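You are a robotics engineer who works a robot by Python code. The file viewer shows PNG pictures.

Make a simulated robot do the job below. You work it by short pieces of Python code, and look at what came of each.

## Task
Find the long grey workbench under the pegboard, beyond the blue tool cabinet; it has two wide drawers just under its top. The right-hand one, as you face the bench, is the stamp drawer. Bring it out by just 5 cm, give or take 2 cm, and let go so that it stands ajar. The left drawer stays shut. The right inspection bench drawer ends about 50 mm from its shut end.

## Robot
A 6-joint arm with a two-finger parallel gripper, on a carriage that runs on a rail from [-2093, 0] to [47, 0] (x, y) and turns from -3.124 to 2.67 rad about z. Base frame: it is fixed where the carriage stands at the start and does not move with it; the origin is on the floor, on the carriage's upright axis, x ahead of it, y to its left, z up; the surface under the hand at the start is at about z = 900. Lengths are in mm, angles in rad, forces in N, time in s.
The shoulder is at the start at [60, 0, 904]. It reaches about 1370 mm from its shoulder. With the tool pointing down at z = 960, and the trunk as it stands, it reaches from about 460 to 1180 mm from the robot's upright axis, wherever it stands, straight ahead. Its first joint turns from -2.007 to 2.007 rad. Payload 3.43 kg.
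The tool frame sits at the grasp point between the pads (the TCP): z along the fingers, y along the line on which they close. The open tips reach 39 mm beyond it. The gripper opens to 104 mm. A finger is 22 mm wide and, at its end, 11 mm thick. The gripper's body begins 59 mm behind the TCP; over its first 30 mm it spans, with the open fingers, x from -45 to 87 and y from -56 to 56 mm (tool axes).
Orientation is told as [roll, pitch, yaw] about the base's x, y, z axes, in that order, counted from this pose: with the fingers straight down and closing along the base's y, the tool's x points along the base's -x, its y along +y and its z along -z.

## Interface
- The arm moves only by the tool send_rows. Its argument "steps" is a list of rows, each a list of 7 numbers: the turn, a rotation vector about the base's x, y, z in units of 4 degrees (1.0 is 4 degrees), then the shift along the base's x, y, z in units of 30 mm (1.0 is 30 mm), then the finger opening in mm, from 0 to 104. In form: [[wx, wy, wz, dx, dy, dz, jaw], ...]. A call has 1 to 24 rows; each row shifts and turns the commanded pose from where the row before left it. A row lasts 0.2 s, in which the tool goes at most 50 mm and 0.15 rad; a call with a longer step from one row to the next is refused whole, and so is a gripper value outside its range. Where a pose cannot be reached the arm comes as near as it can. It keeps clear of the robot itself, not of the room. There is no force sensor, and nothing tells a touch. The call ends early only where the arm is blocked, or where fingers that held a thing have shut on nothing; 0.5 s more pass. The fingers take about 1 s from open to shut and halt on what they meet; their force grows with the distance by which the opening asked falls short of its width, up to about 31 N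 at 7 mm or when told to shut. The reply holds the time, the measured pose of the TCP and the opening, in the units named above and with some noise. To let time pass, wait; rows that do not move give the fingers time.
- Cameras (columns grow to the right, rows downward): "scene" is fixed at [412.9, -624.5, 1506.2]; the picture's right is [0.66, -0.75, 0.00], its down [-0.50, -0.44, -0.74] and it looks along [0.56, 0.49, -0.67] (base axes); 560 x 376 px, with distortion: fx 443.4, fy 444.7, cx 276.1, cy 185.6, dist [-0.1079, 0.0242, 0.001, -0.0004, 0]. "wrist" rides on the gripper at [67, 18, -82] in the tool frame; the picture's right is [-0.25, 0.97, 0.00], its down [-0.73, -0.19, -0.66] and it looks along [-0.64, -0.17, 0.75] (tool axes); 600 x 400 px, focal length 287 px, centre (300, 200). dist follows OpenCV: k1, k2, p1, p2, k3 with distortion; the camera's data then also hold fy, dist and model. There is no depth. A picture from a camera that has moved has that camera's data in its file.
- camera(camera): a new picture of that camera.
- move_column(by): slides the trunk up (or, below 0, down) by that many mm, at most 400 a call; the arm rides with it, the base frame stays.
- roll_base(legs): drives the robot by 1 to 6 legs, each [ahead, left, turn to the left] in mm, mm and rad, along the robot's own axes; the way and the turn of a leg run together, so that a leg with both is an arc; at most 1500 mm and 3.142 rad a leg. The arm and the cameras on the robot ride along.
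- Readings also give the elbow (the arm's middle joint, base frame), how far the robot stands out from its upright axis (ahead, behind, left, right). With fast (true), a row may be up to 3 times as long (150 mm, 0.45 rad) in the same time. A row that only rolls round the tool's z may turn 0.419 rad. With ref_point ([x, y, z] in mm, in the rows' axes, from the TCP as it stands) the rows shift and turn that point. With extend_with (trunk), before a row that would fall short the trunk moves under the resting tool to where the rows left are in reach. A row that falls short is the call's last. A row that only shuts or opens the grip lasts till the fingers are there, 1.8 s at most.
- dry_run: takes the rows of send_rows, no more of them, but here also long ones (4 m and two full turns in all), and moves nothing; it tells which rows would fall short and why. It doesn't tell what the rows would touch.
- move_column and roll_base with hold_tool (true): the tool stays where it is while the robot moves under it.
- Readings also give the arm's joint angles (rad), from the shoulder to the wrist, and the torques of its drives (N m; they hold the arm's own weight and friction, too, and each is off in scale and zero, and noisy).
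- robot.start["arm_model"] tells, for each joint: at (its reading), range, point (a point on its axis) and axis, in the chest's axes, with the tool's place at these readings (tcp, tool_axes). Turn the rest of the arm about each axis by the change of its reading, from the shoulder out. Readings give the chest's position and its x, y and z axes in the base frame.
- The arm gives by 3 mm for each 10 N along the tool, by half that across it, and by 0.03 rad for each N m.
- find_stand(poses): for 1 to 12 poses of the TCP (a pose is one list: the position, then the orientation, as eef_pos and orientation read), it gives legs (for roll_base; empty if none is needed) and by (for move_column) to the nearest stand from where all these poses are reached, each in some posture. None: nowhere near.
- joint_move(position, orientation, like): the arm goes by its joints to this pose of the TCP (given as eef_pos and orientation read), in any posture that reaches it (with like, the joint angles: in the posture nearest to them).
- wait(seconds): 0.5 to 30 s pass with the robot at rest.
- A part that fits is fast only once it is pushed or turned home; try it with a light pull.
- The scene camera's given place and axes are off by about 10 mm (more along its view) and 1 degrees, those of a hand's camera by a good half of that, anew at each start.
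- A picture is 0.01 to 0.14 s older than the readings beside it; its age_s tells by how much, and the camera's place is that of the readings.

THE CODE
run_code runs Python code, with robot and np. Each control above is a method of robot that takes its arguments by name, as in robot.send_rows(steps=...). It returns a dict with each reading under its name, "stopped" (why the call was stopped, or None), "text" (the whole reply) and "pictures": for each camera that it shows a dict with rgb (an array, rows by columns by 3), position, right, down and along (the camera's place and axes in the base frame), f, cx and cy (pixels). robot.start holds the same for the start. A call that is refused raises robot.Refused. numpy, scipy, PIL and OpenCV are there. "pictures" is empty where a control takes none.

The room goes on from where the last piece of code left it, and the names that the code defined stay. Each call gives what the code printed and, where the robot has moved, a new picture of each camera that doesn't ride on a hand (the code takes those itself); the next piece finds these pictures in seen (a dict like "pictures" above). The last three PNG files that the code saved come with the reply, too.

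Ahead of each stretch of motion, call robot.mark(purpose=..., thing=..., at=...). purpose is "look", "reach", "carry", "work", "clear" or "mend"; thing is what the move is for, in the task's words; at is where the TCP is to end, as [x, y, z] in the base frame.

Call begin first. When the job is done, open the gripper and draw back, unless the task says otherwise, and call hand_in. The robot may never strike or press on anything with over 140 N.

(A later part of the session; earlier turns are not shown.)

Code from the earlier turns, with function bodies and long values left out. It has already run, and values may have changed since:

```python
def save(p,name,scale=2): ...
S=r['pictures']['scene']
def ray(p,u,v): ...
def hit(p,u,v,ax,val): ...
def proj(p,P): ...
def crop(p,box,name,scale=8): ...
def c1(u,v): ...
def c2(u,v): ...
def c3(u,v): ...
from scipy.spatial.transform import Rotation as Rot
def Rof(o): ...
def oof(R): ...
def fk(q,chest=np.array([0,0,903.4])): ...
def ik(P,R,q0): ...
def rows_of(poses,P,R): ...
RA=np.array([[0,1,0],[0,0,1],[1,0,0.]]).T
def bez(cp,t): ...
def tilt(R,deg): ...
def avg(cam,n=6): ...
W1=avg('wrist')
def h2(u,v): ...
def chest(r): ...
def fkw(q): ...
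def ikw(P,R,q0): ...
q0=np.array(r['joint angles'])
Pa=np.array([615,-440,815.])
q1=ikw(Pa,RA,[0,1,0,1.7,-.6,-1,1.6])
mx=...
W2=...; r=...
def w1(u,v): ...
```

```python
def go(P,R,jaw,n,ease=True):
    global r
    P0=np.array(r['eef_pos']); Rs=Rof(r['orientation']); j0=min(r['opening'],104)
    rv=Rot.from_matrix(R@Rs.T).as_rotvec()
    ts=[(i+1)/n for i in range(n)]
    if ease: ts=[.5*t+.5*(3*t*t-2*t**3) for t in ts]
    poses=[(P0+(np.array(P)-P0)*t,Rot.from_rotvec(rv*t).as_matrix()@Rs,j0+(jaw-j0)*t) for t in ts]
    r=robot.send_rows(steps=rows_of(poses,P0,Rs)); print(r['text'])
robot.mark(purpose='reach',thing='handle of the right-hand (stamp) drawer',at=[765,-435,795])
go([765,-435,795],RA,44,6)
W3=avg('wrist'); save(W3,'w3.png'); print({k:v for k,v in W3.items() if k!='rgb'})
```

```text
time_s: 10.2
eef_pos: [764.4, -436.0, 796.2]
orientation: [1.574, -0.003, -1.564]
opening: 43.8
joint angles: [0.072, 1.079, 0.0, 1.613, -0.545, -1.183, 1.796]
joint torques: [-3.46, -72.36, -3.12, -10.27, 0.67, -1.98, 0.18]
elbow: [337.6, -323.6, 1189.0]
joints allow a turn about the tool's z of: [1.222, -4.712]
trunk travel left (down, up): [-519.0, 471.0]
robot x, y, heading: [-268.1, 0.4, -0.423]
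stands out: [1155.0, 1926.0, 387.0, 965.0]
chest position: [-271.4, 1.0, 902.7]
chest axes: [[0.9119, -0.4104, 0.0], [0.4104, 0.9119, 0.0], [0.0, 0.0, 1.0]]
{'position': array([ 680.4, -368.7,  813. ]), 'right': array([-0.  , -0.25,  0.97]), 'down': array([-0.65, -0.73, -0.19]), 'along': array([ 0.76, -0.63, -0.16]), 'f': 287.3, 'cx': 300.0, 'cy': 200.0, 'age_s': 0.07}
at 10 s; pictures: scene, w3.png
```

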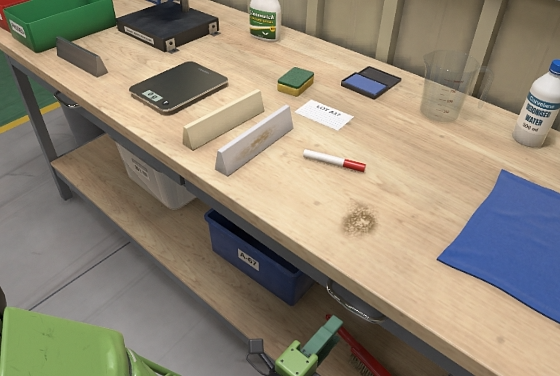

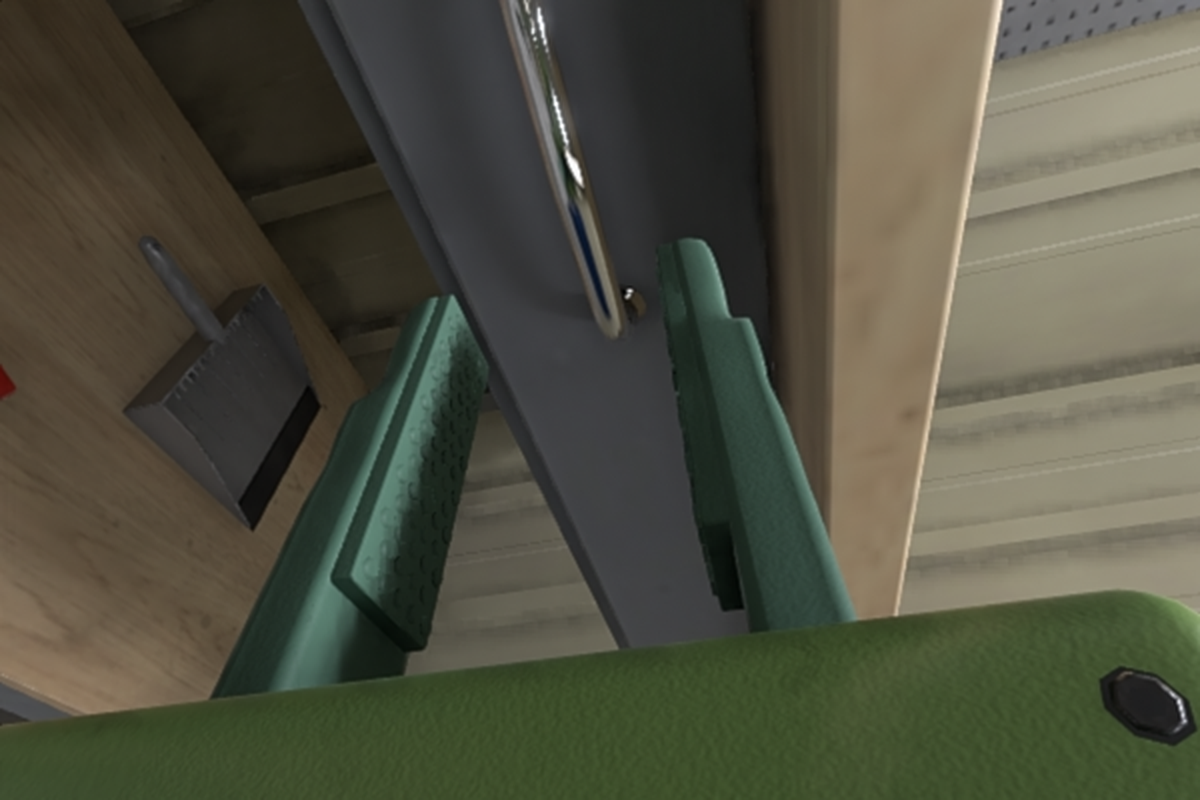

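```python
def tri(obs):
    A=np.zeros((3,3)); b=np.zeros(3)
    for p,uv in obs:
        o,d=ray(p,*uv); M=np.eye(3)-np.outer(d,d); A+=M; b+=M@o
    X=np.linalg.solve(A,b); return X,[proj(p,X)-uv for p,uv in obs]
print('foot',tri([(W2,h2(587,168)),(W3,h2(627,305))]))
print('bow end',tri([(W2,h2(580,186)),(W3,h2(615,339))]))
for x in (825,835,845):
    print('bar',[hit(W3,*h2(*uv),0,x) for uv in [(522,2),(550,110),(578,210),(603,295)]])
print('top',[hit(W3,*h2(*uv),0,820) for uv in [(838,2),(833,400),(1000,2),(935,400)]])
print('front bottom',[hit(W3,*h2(*uv),0,875) for uv in [(330,2),(440,260),(633,645)]])
P=np.array(r['eef_pos']);R=Rof(r['orientation'])
for t in [(11,-22,39),(-11,-22,39),(11,22,39),(-11,22,39)]: print(t,proj(W3,P+R@np.array(t))*2)
for z in (792,796): print(z,[hit(W1,*w1(*uv),2,z) for uv in [(240,550),(290,470),(370,400),(450,355),(560,300),(670,250),(770,290)]])
crop(W3,(200,90,400,210),'c1.png',6)
```

```text
foot (array([ 872.86, -484.07,  794.79]), [array([-0.73,  0.28]), array([ 1.16, -0.39])])
bow end (array([ 856.04, -487.01,  789.59]), [array([-1.29,  0.37]), array([ 2.04, -0.53])])
bar [array([ 825.  , -379.11,  793.63]), array([ 825.  , -400.25,  792.93]), array([ 825.  , -424.69,  792.66]), array([ 825.  , -450.52,  792.69])]
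bar [array([ 835.  , -379.83,  792.29]), array([ 835.  , -402.43,  791.55]), array([ 835.  , -428.56,  791.25]), array([ 835.  , -456.17,  791.29])]
bar [array([ 845.  , -380.55,  790.95]), array([ 845.  , -404.61,  790.16]), array([ 845.  , -432.44,  789.84]), array([ 845.  , -461.83,  789.89])]
top [array([ 820. , -394.7,  855.7]), array([ 820.  , -503.3 ,  855.15]), array([ 820.  , -402.88,  887.21]), array([ 820.  , -511.54,  886.78])]
front bottom [array([ 875.  , -369.22,  734.96]), array([ 875.  , -449.43,  731.15]), array([ 875.  , -755.53,  736.47])]
(11, -22, 39) [499.88 265.9 ]
(-11, -22, 39) [530.83 340.35]
(11, 22, 39) [685.67 220.25]
(-11, 22, 39) [699.9  303.07]
792 [array([ 850.74, -496.48,  792.  ]), array([ 840.02, -475.95,  792.  ]), array([ 835.86, -453.01,  792.  ]), array([ 836.98, -434.26,  792.  ]), array([ 839.86, -410.18,  792.  ]), array([ 843.63, -387.47,  792.  ]), array([ 864.4 , -376.16,  792.  ])]
796 [array([ 848.09, -495.01,  796.  ]), array([ 837.48, -474.68,  796.  ]), array([ 833.36, -451.97,  796.  ]), array([ 834.47, -433.41,  796.  ]), array([ 837.32, -409.56,  796.  ]), array([ 841.05, -387.08,  796.  ]), array([ 861.61, -375.88,  796.  ])]
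at 10 s; pictures: c1.png
```

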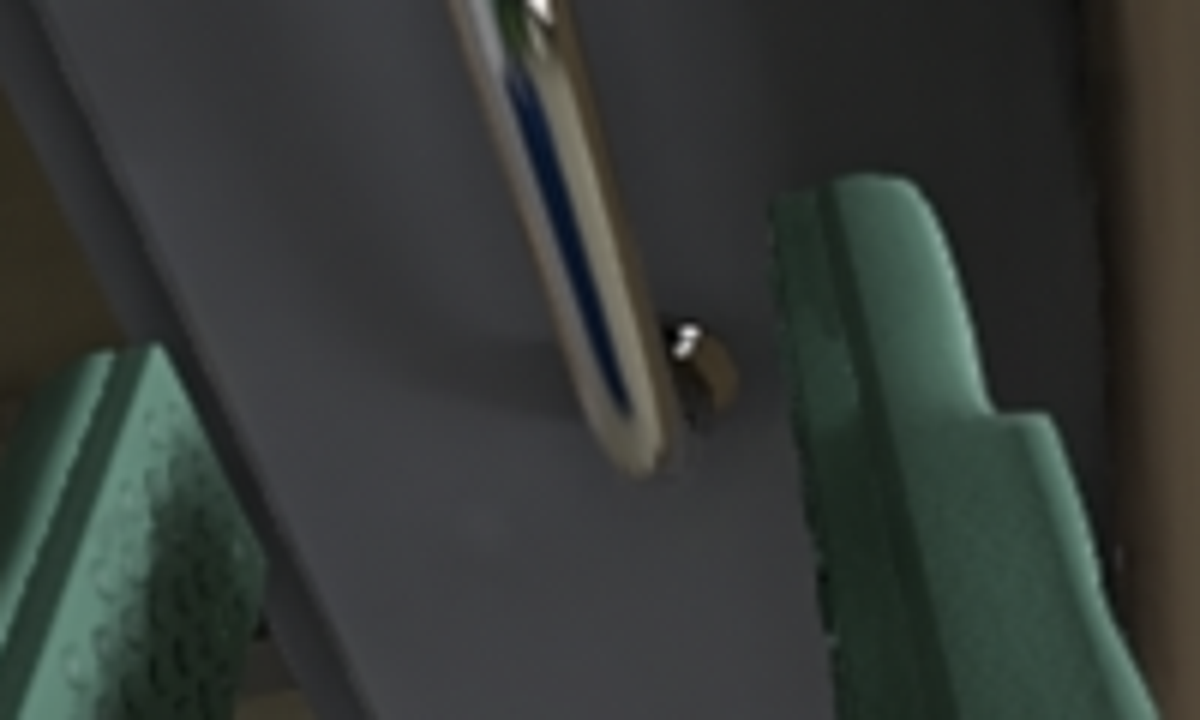

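```python
def toolhit(u,v,xv):
    o,d=ray(W3,*h2(u,v)); o=R.T@(o-P); d=R.T@d; return o+d*(xv-o[0])/d[0]
print(R.T@(W3['position']-P))
for nm,uv,xv in [('104 low near',(345,299),11),('104 low far',(388,366),-11),('104 up near',(793,192),11),('104 up far',(795,272),-11),('104 low base near',(197,542),11),('104 low base far',(281,606),-11),
   ('44 low near',(453,295),11),('44 low far',(489,367),-11),('44 up near',(658,248),11),('44 low base near',(348,578),11),('44 low base far',(425,647),-11)]:
    print(nm,toolhit(*uv,xv))
S2=avg('scene'); crop(S2,(230,260,400,376),'c1.png',7)
```

```text
[ 67.82  17.27 -83.49]
104 low near [ 11.   -64.05  42.1 ]
104 low far [-11.   -64.02  42.18]
104 up near [11.  45.5 40.2]
104 up far [-11.    45.96  43.71]
104 low base near [ 11.   -62.48 -30.63]
104 low base far [-11.   -63.48 -29.3 ]
44 low near [ 11.   -32.24  30.42]
44 low far [-11.   -32.55  31.4 ]
44 up near [11.   14.91 29.4 ]
44 low base near [ 11.   -32.13 -41.69]
44 low base far [-11.   -32.04 -40.74]
at 10 s; pictures: c1.png
```

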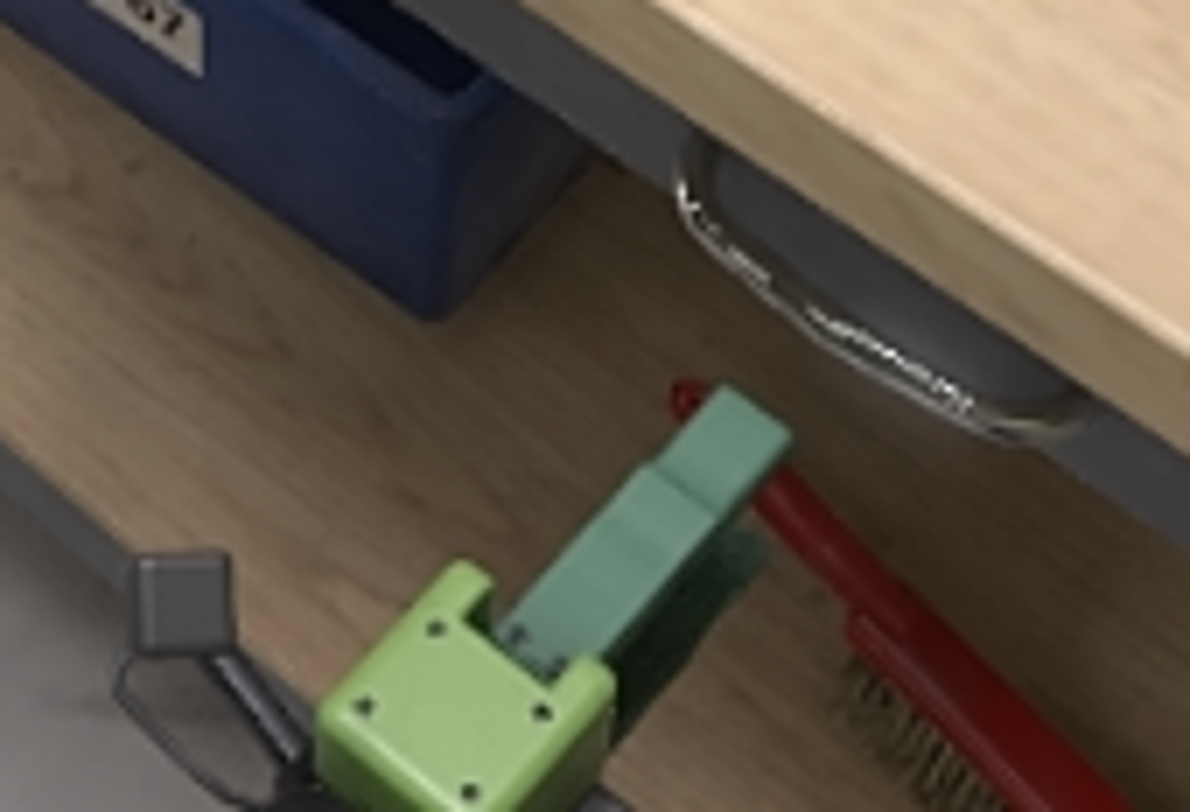

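```python
robot.mark(purpose='reach',thing='handle of the right-hand (stamp) drawer',at=[832,-431,800])
go([832,-431,800],RA,36,4)
W4=avg('wrist',3); save(W4,'w4.png')
if r['stopped'] is None and abs(r['eef_pos'][0]-832)<4:
    r=robot.send_rows(steps=[[0,0,0,0,0,0,0]]); print(r['text'])
W5=avg('wrist'); save(W5,'w5.png')
S3=avg('scene'); crop(S3,(230,260,400,376),'c1.png',7)
```

```text
time_s: 11.6
eef_pos: [831.6, -432.1, 798.6]
orientation: [1.575, -0.003, -1.57]
opening: 35.7
joint angles: [0.031, 1.122, 0.0, 1.45, -0.524, -1.07, 1.84]
joint torques: [-3.71, -75.7, -3.18, -11.14, 0.76, -1.97, 0.21]
elbow: [362.3, -308.5, 1158.9]
joints allow a turn about the tool's z of: [1.047, -4.712]
trunk travel left (down, up): [-519.0, 471.0]
robot x, y, heading: [-268.1, 0.4, -0.423]
stands out: [1213.0, 1926.0, 387.0, 965.0]
chest position: [-271.4, 1.0, 902.7]
chest axes: [[0.9119, -0.4104, 0.0], [0.4104, 0.9119, 0.0], [0.0, 0.0, 1.0]]
time_s: 12.9
eef_pos: [832.0, -432.0, 798.2]
orientation: [1.567, 0.003, -1.57]
opening: 11.0
joint angles: [0.031, 1.121, 0.0, 1.452, -0.525, -1.061, 1.847]
joint torques: [-3.44, -82.59, -3.47, -15.4, 1.01, -3.3, 0.29]
elbow: [358.5, -304.8, 1163.3]
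joints allow a turn about the tool's z of: [1.047, -4.712]
trunk travel left (down, up): [-519.0, 471.0]
robot x, y, heading: [-268.1, 0.4, -0.423]
stands out: [1209.0, 1926.0, 387.0, 965.0]
chest position: [-271.2, 0.9, 902.7]
chest axes: [[0.9119, -0.4104, -0.0003], [0.4104, 0.9119, 0.0], [0.0003, -0.0001, 1.0]]
at 13 s; pictures: scene, w4.png, w5.png, c1.png
```

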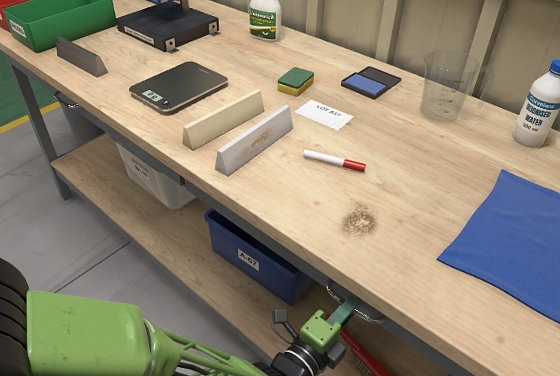

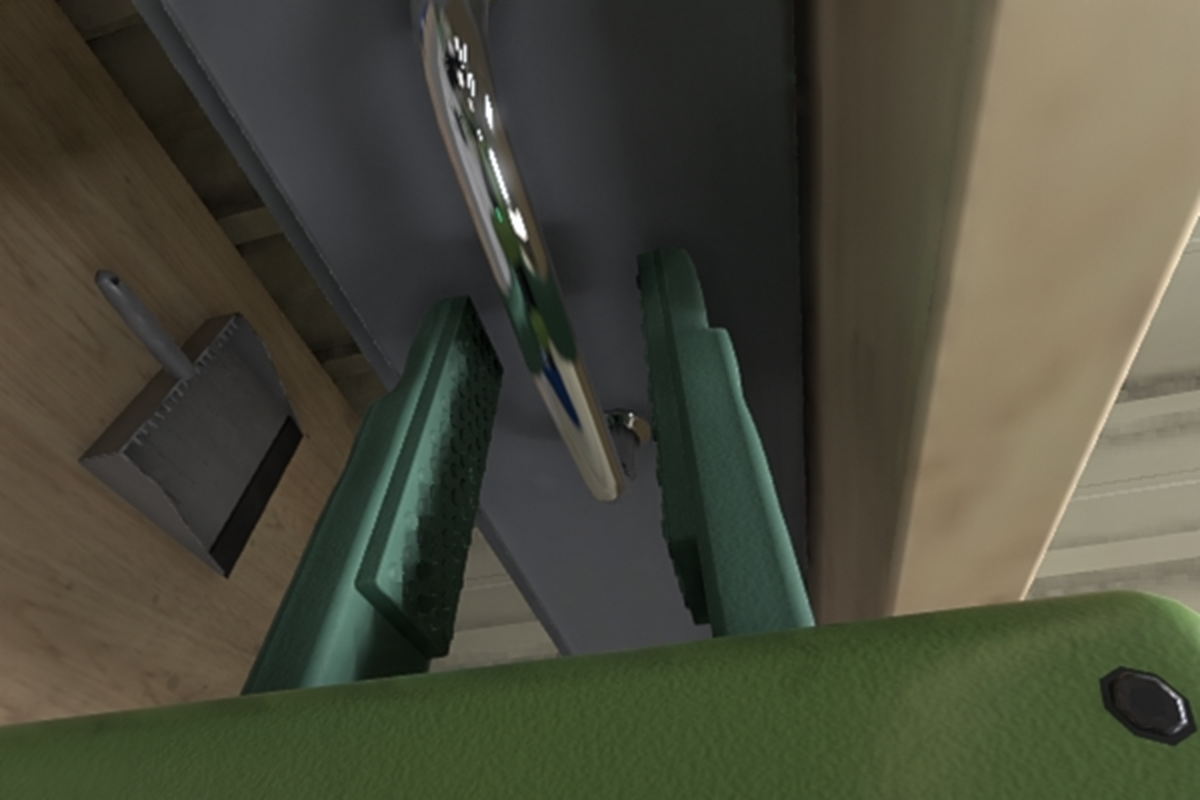

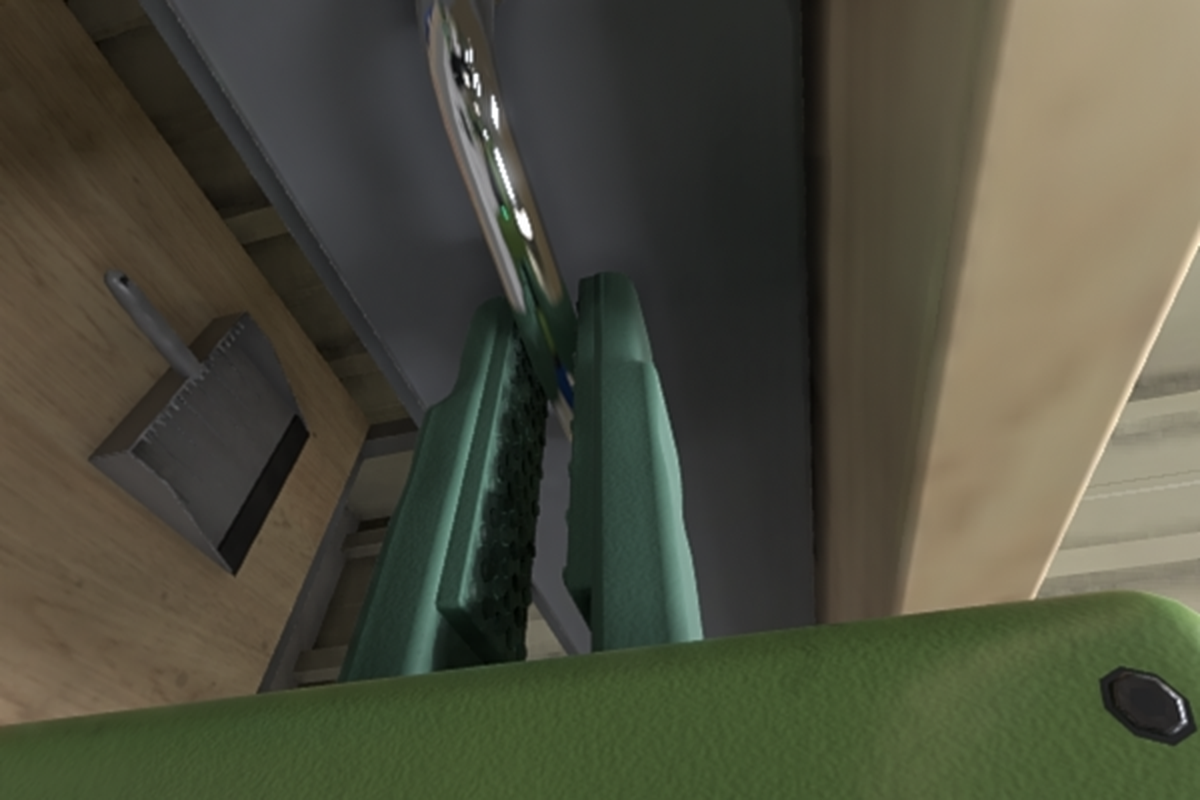

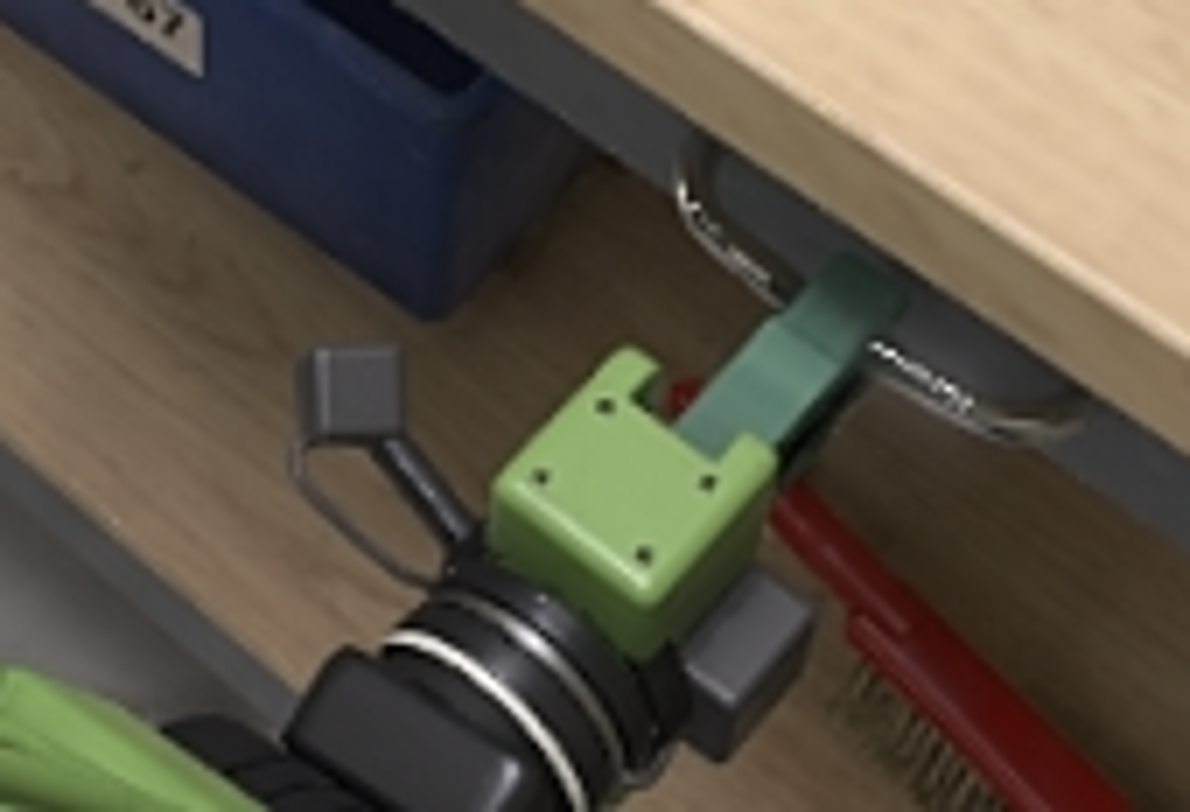

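```python
robot.mark(purpose='work',thing='right-hand (stamp) drawer',at=[781,-432,799])
d=[3,6,8,9,9,8,5,3]
r=robot.send_rows(steps=[[0,0,0,-x/30,0,0,0] for x in d]); print(r['text'])
W6=avg('wrist'); save(W6,'w6.png')
S4=avg('scene'); crop(S4,(230,260,400,376),'c1.png',7)
```

```text
time_s: 14.8
eef_pos: [784.9, -430.3, 799.9]
orientation: [1.567, 0.0, -1.577]
opening: 11.0
joint angles: [0.052, 1.082, 0.0, 1.58, -0.52, -1.141, 1.801]
joint torques: [-3.98, -81.83, -3.32, -12.95, 0.4, -4.06, 0.28]
elbow: [342.9, -315.9, 1193.3]
joints allow a turn about the tool's z of: [1.222, -4.712]
trunk travel left (down, up): [-519.0, 471.0]
robot x, y, heading: [-268.1, 0.4, -0.423]
stands out: [1165.0, 1926.0, 387.0, 965.0]
chest position: [-270.9, 0.8, 902.7]
chest axes: [[0.9119, -0.4104, -0.0007], [0.4104, 0.9119, 0.0], [0.0006, -0.0003, 1.0]]
at 15 s; pictures: scene, w6.png, c1.png
```

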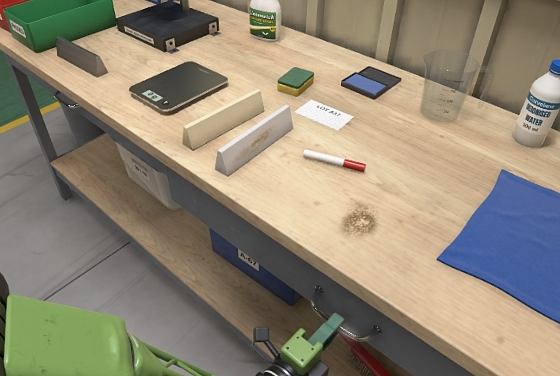

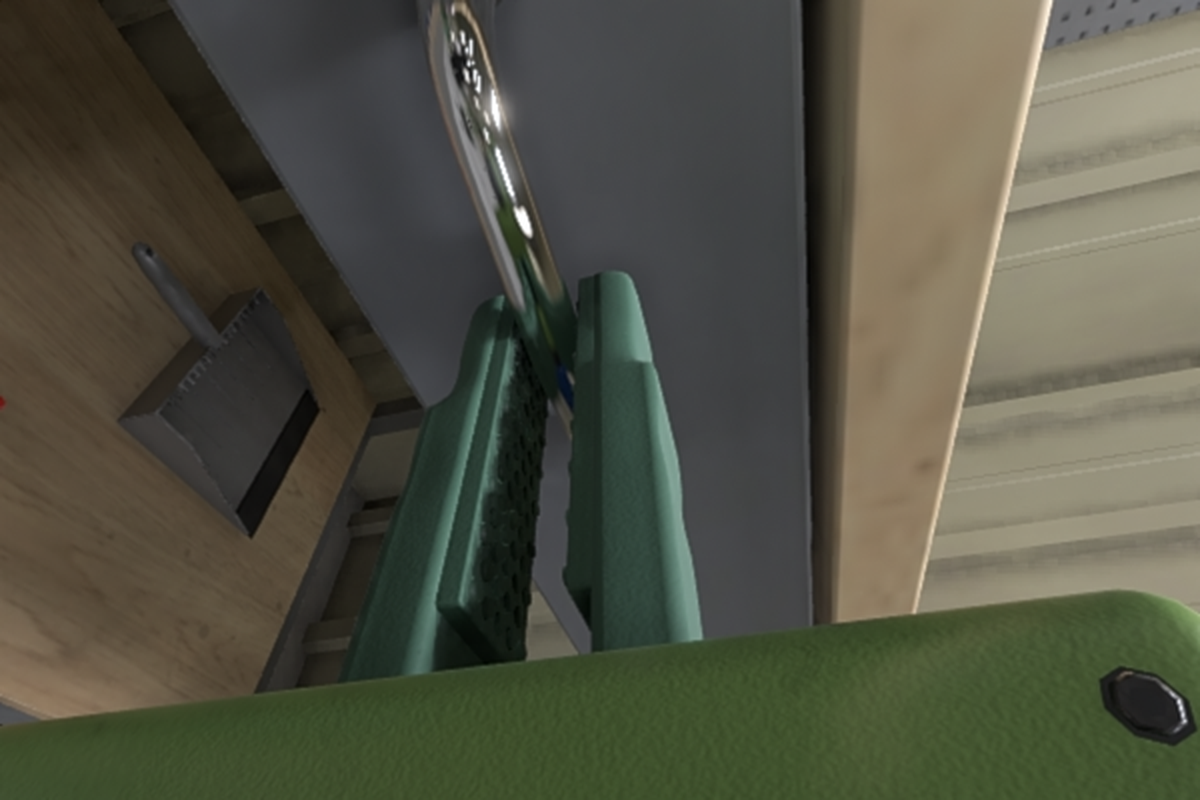

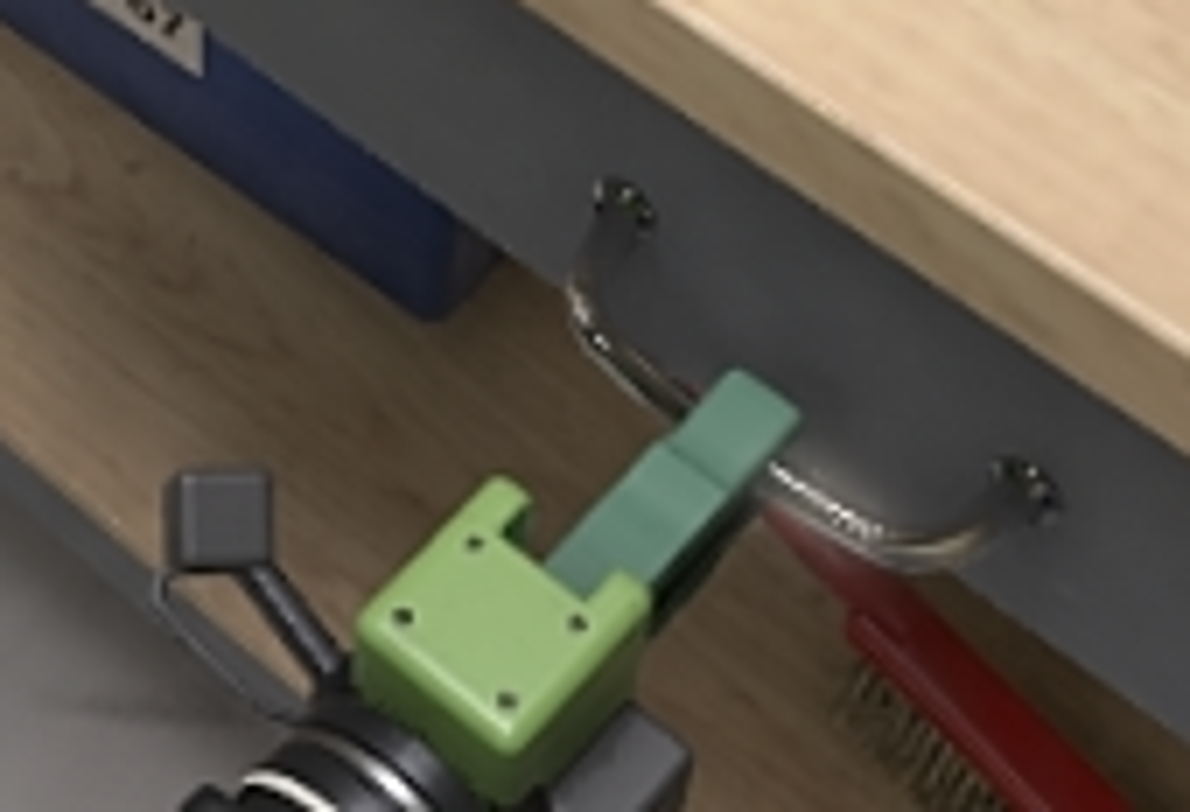

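```python
robot.mark(purpose='clear',thing='handle of the right-hand (stamp) drawer',at=[660,-431,800])
r=robot.send_rows(steps=[[0,0,0,0,0,0,44]]); print(r['eef_pos'],r['opening'],r['stopped'])
S5=avg('scene',3)
def patch(p):
    a=p['rgb'][215:285,205:275].astype(float); return a/a.mean()
d_open=np.abs(patch(S5)-patch(S4)).mean(); d_shut=np.abs(patch(S5)-patch(S3)).mean(); print(d_open,d_shut)
if d_open<0.4*d_shut:
    d=[10,20,28,30,24,12]; js=[44,44,50,64,80,90]
    r=robot.send_rows(steps=[[0,0,0,-x/30,0,0,j] for x,j in zip(d,js)]); print(r['text'])
S6=avg('scene'); crop(S6,(230,260,400,376),'c1.png',7); save(S6,'s6.png')
W7=avg('wrist'); save(W7,'w7.png')
```

```text
[782.6, -429.6, 799.3] 43.9 None
0.007218535014549701 0.2628936052606781
time_s: 17.9
eef_pos: [658.5, -431.0, 800.5]
orientation: [1.565, -0.001, -1.577]
opening: 89.6
joint angles: [0.127, 1.007, 0.0, 1.866, -0.56, -1.335, 1.71]
joint torques: [-4.09, -67.67, -3.75, -7.93, 0.45, -2.04, 0.31]
elbow: [299.4, -342.1, 1234.2]
joints allow a turn about the tool's z of: [1.222, -4.712]
trunk travel left (down, up): [-519.0, 471.0]
robot x, y, heading: [-268.1, 0.4, -0.423]
stands out: [1063.0, 1926.0, 387.0, 965.0]
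chest position: [-271.3, 1.5, 904.5]
chest axes: [[0.9119, -0.4104, 0.0001], [0.4104, 0.9119, 0.0], [-0.0001, 0.0, 1.0]]
at 18 s; pictures: scene, c1.png, s6.png, w7.png
```

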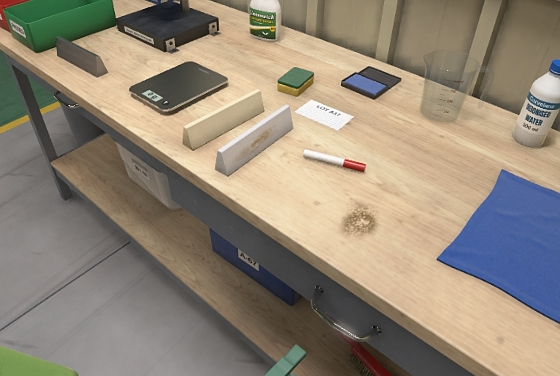

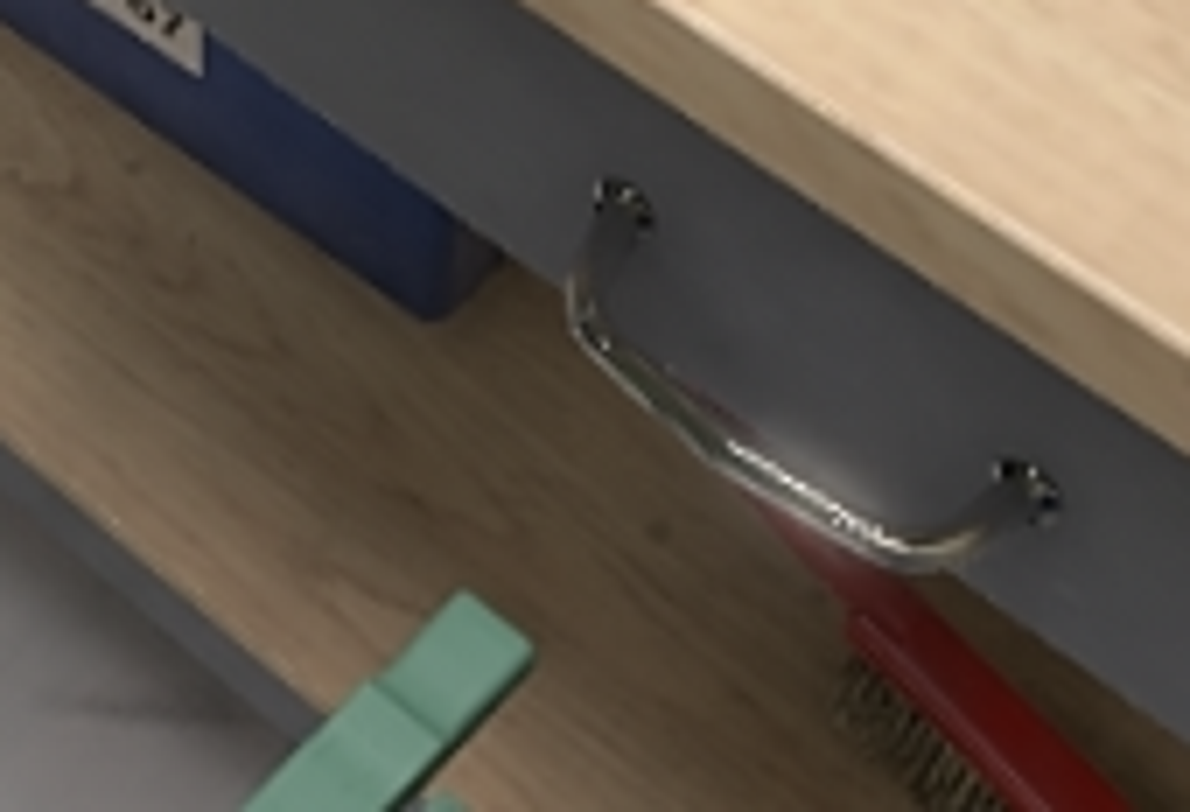

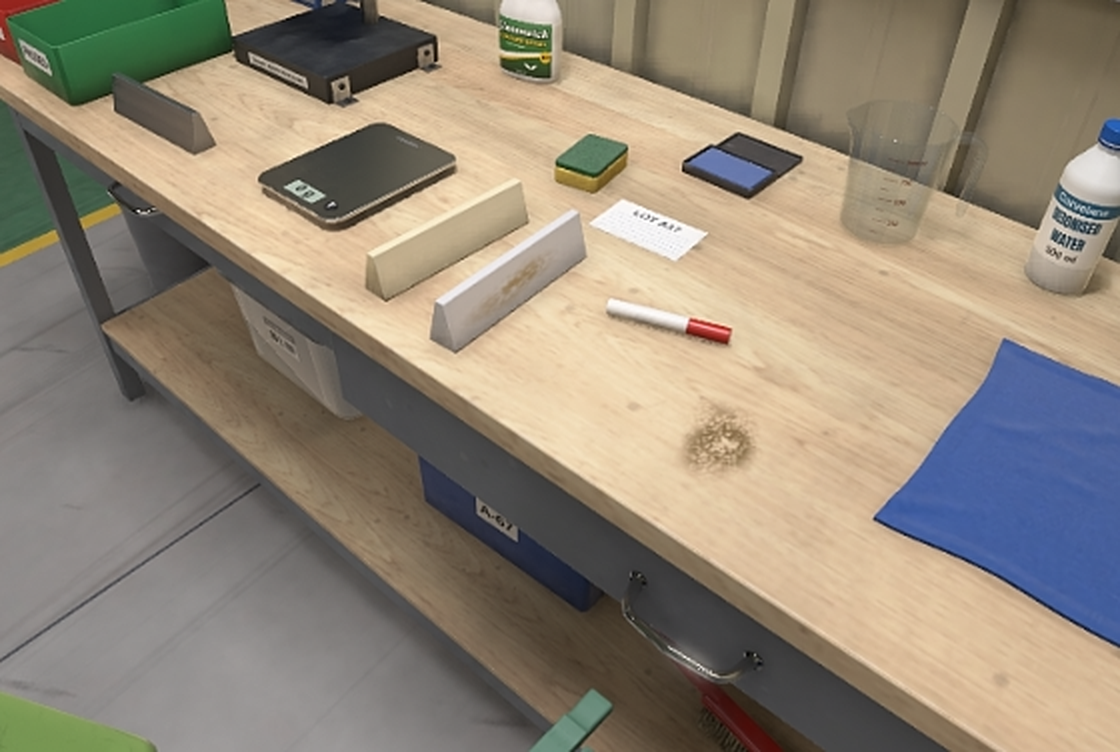

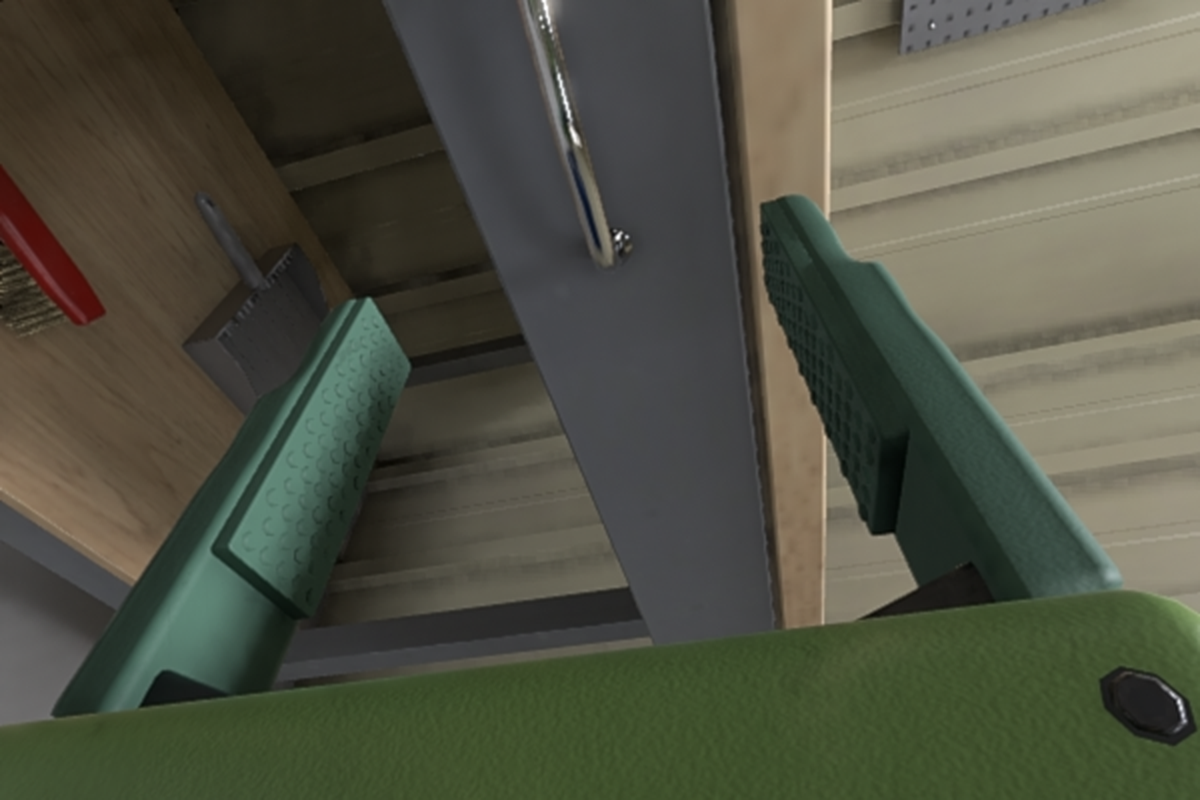

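```python
def cc(u,v): return (230+u/7-0.5,260+v/7-0.5)
for a,b in [((820,340),(718,462)),((1020,432),(918,560))]:
    print(hit(S,*cc(*a),2,800)-hit(S,*cc(*b),2,800))
print('foot now x',hit(W7,*h2(618,243),1,-484.07),'was 872.9')
```

```text
[46.62  1.16  0.  ]
[47.34  0.3   0.  ]
foot now x [ 827.41 -484.07  795.37] was 872.9
at 18 s; pictures: none, as the robot has not moved
```

Request:
hand_in()

```text
Handed in.
```

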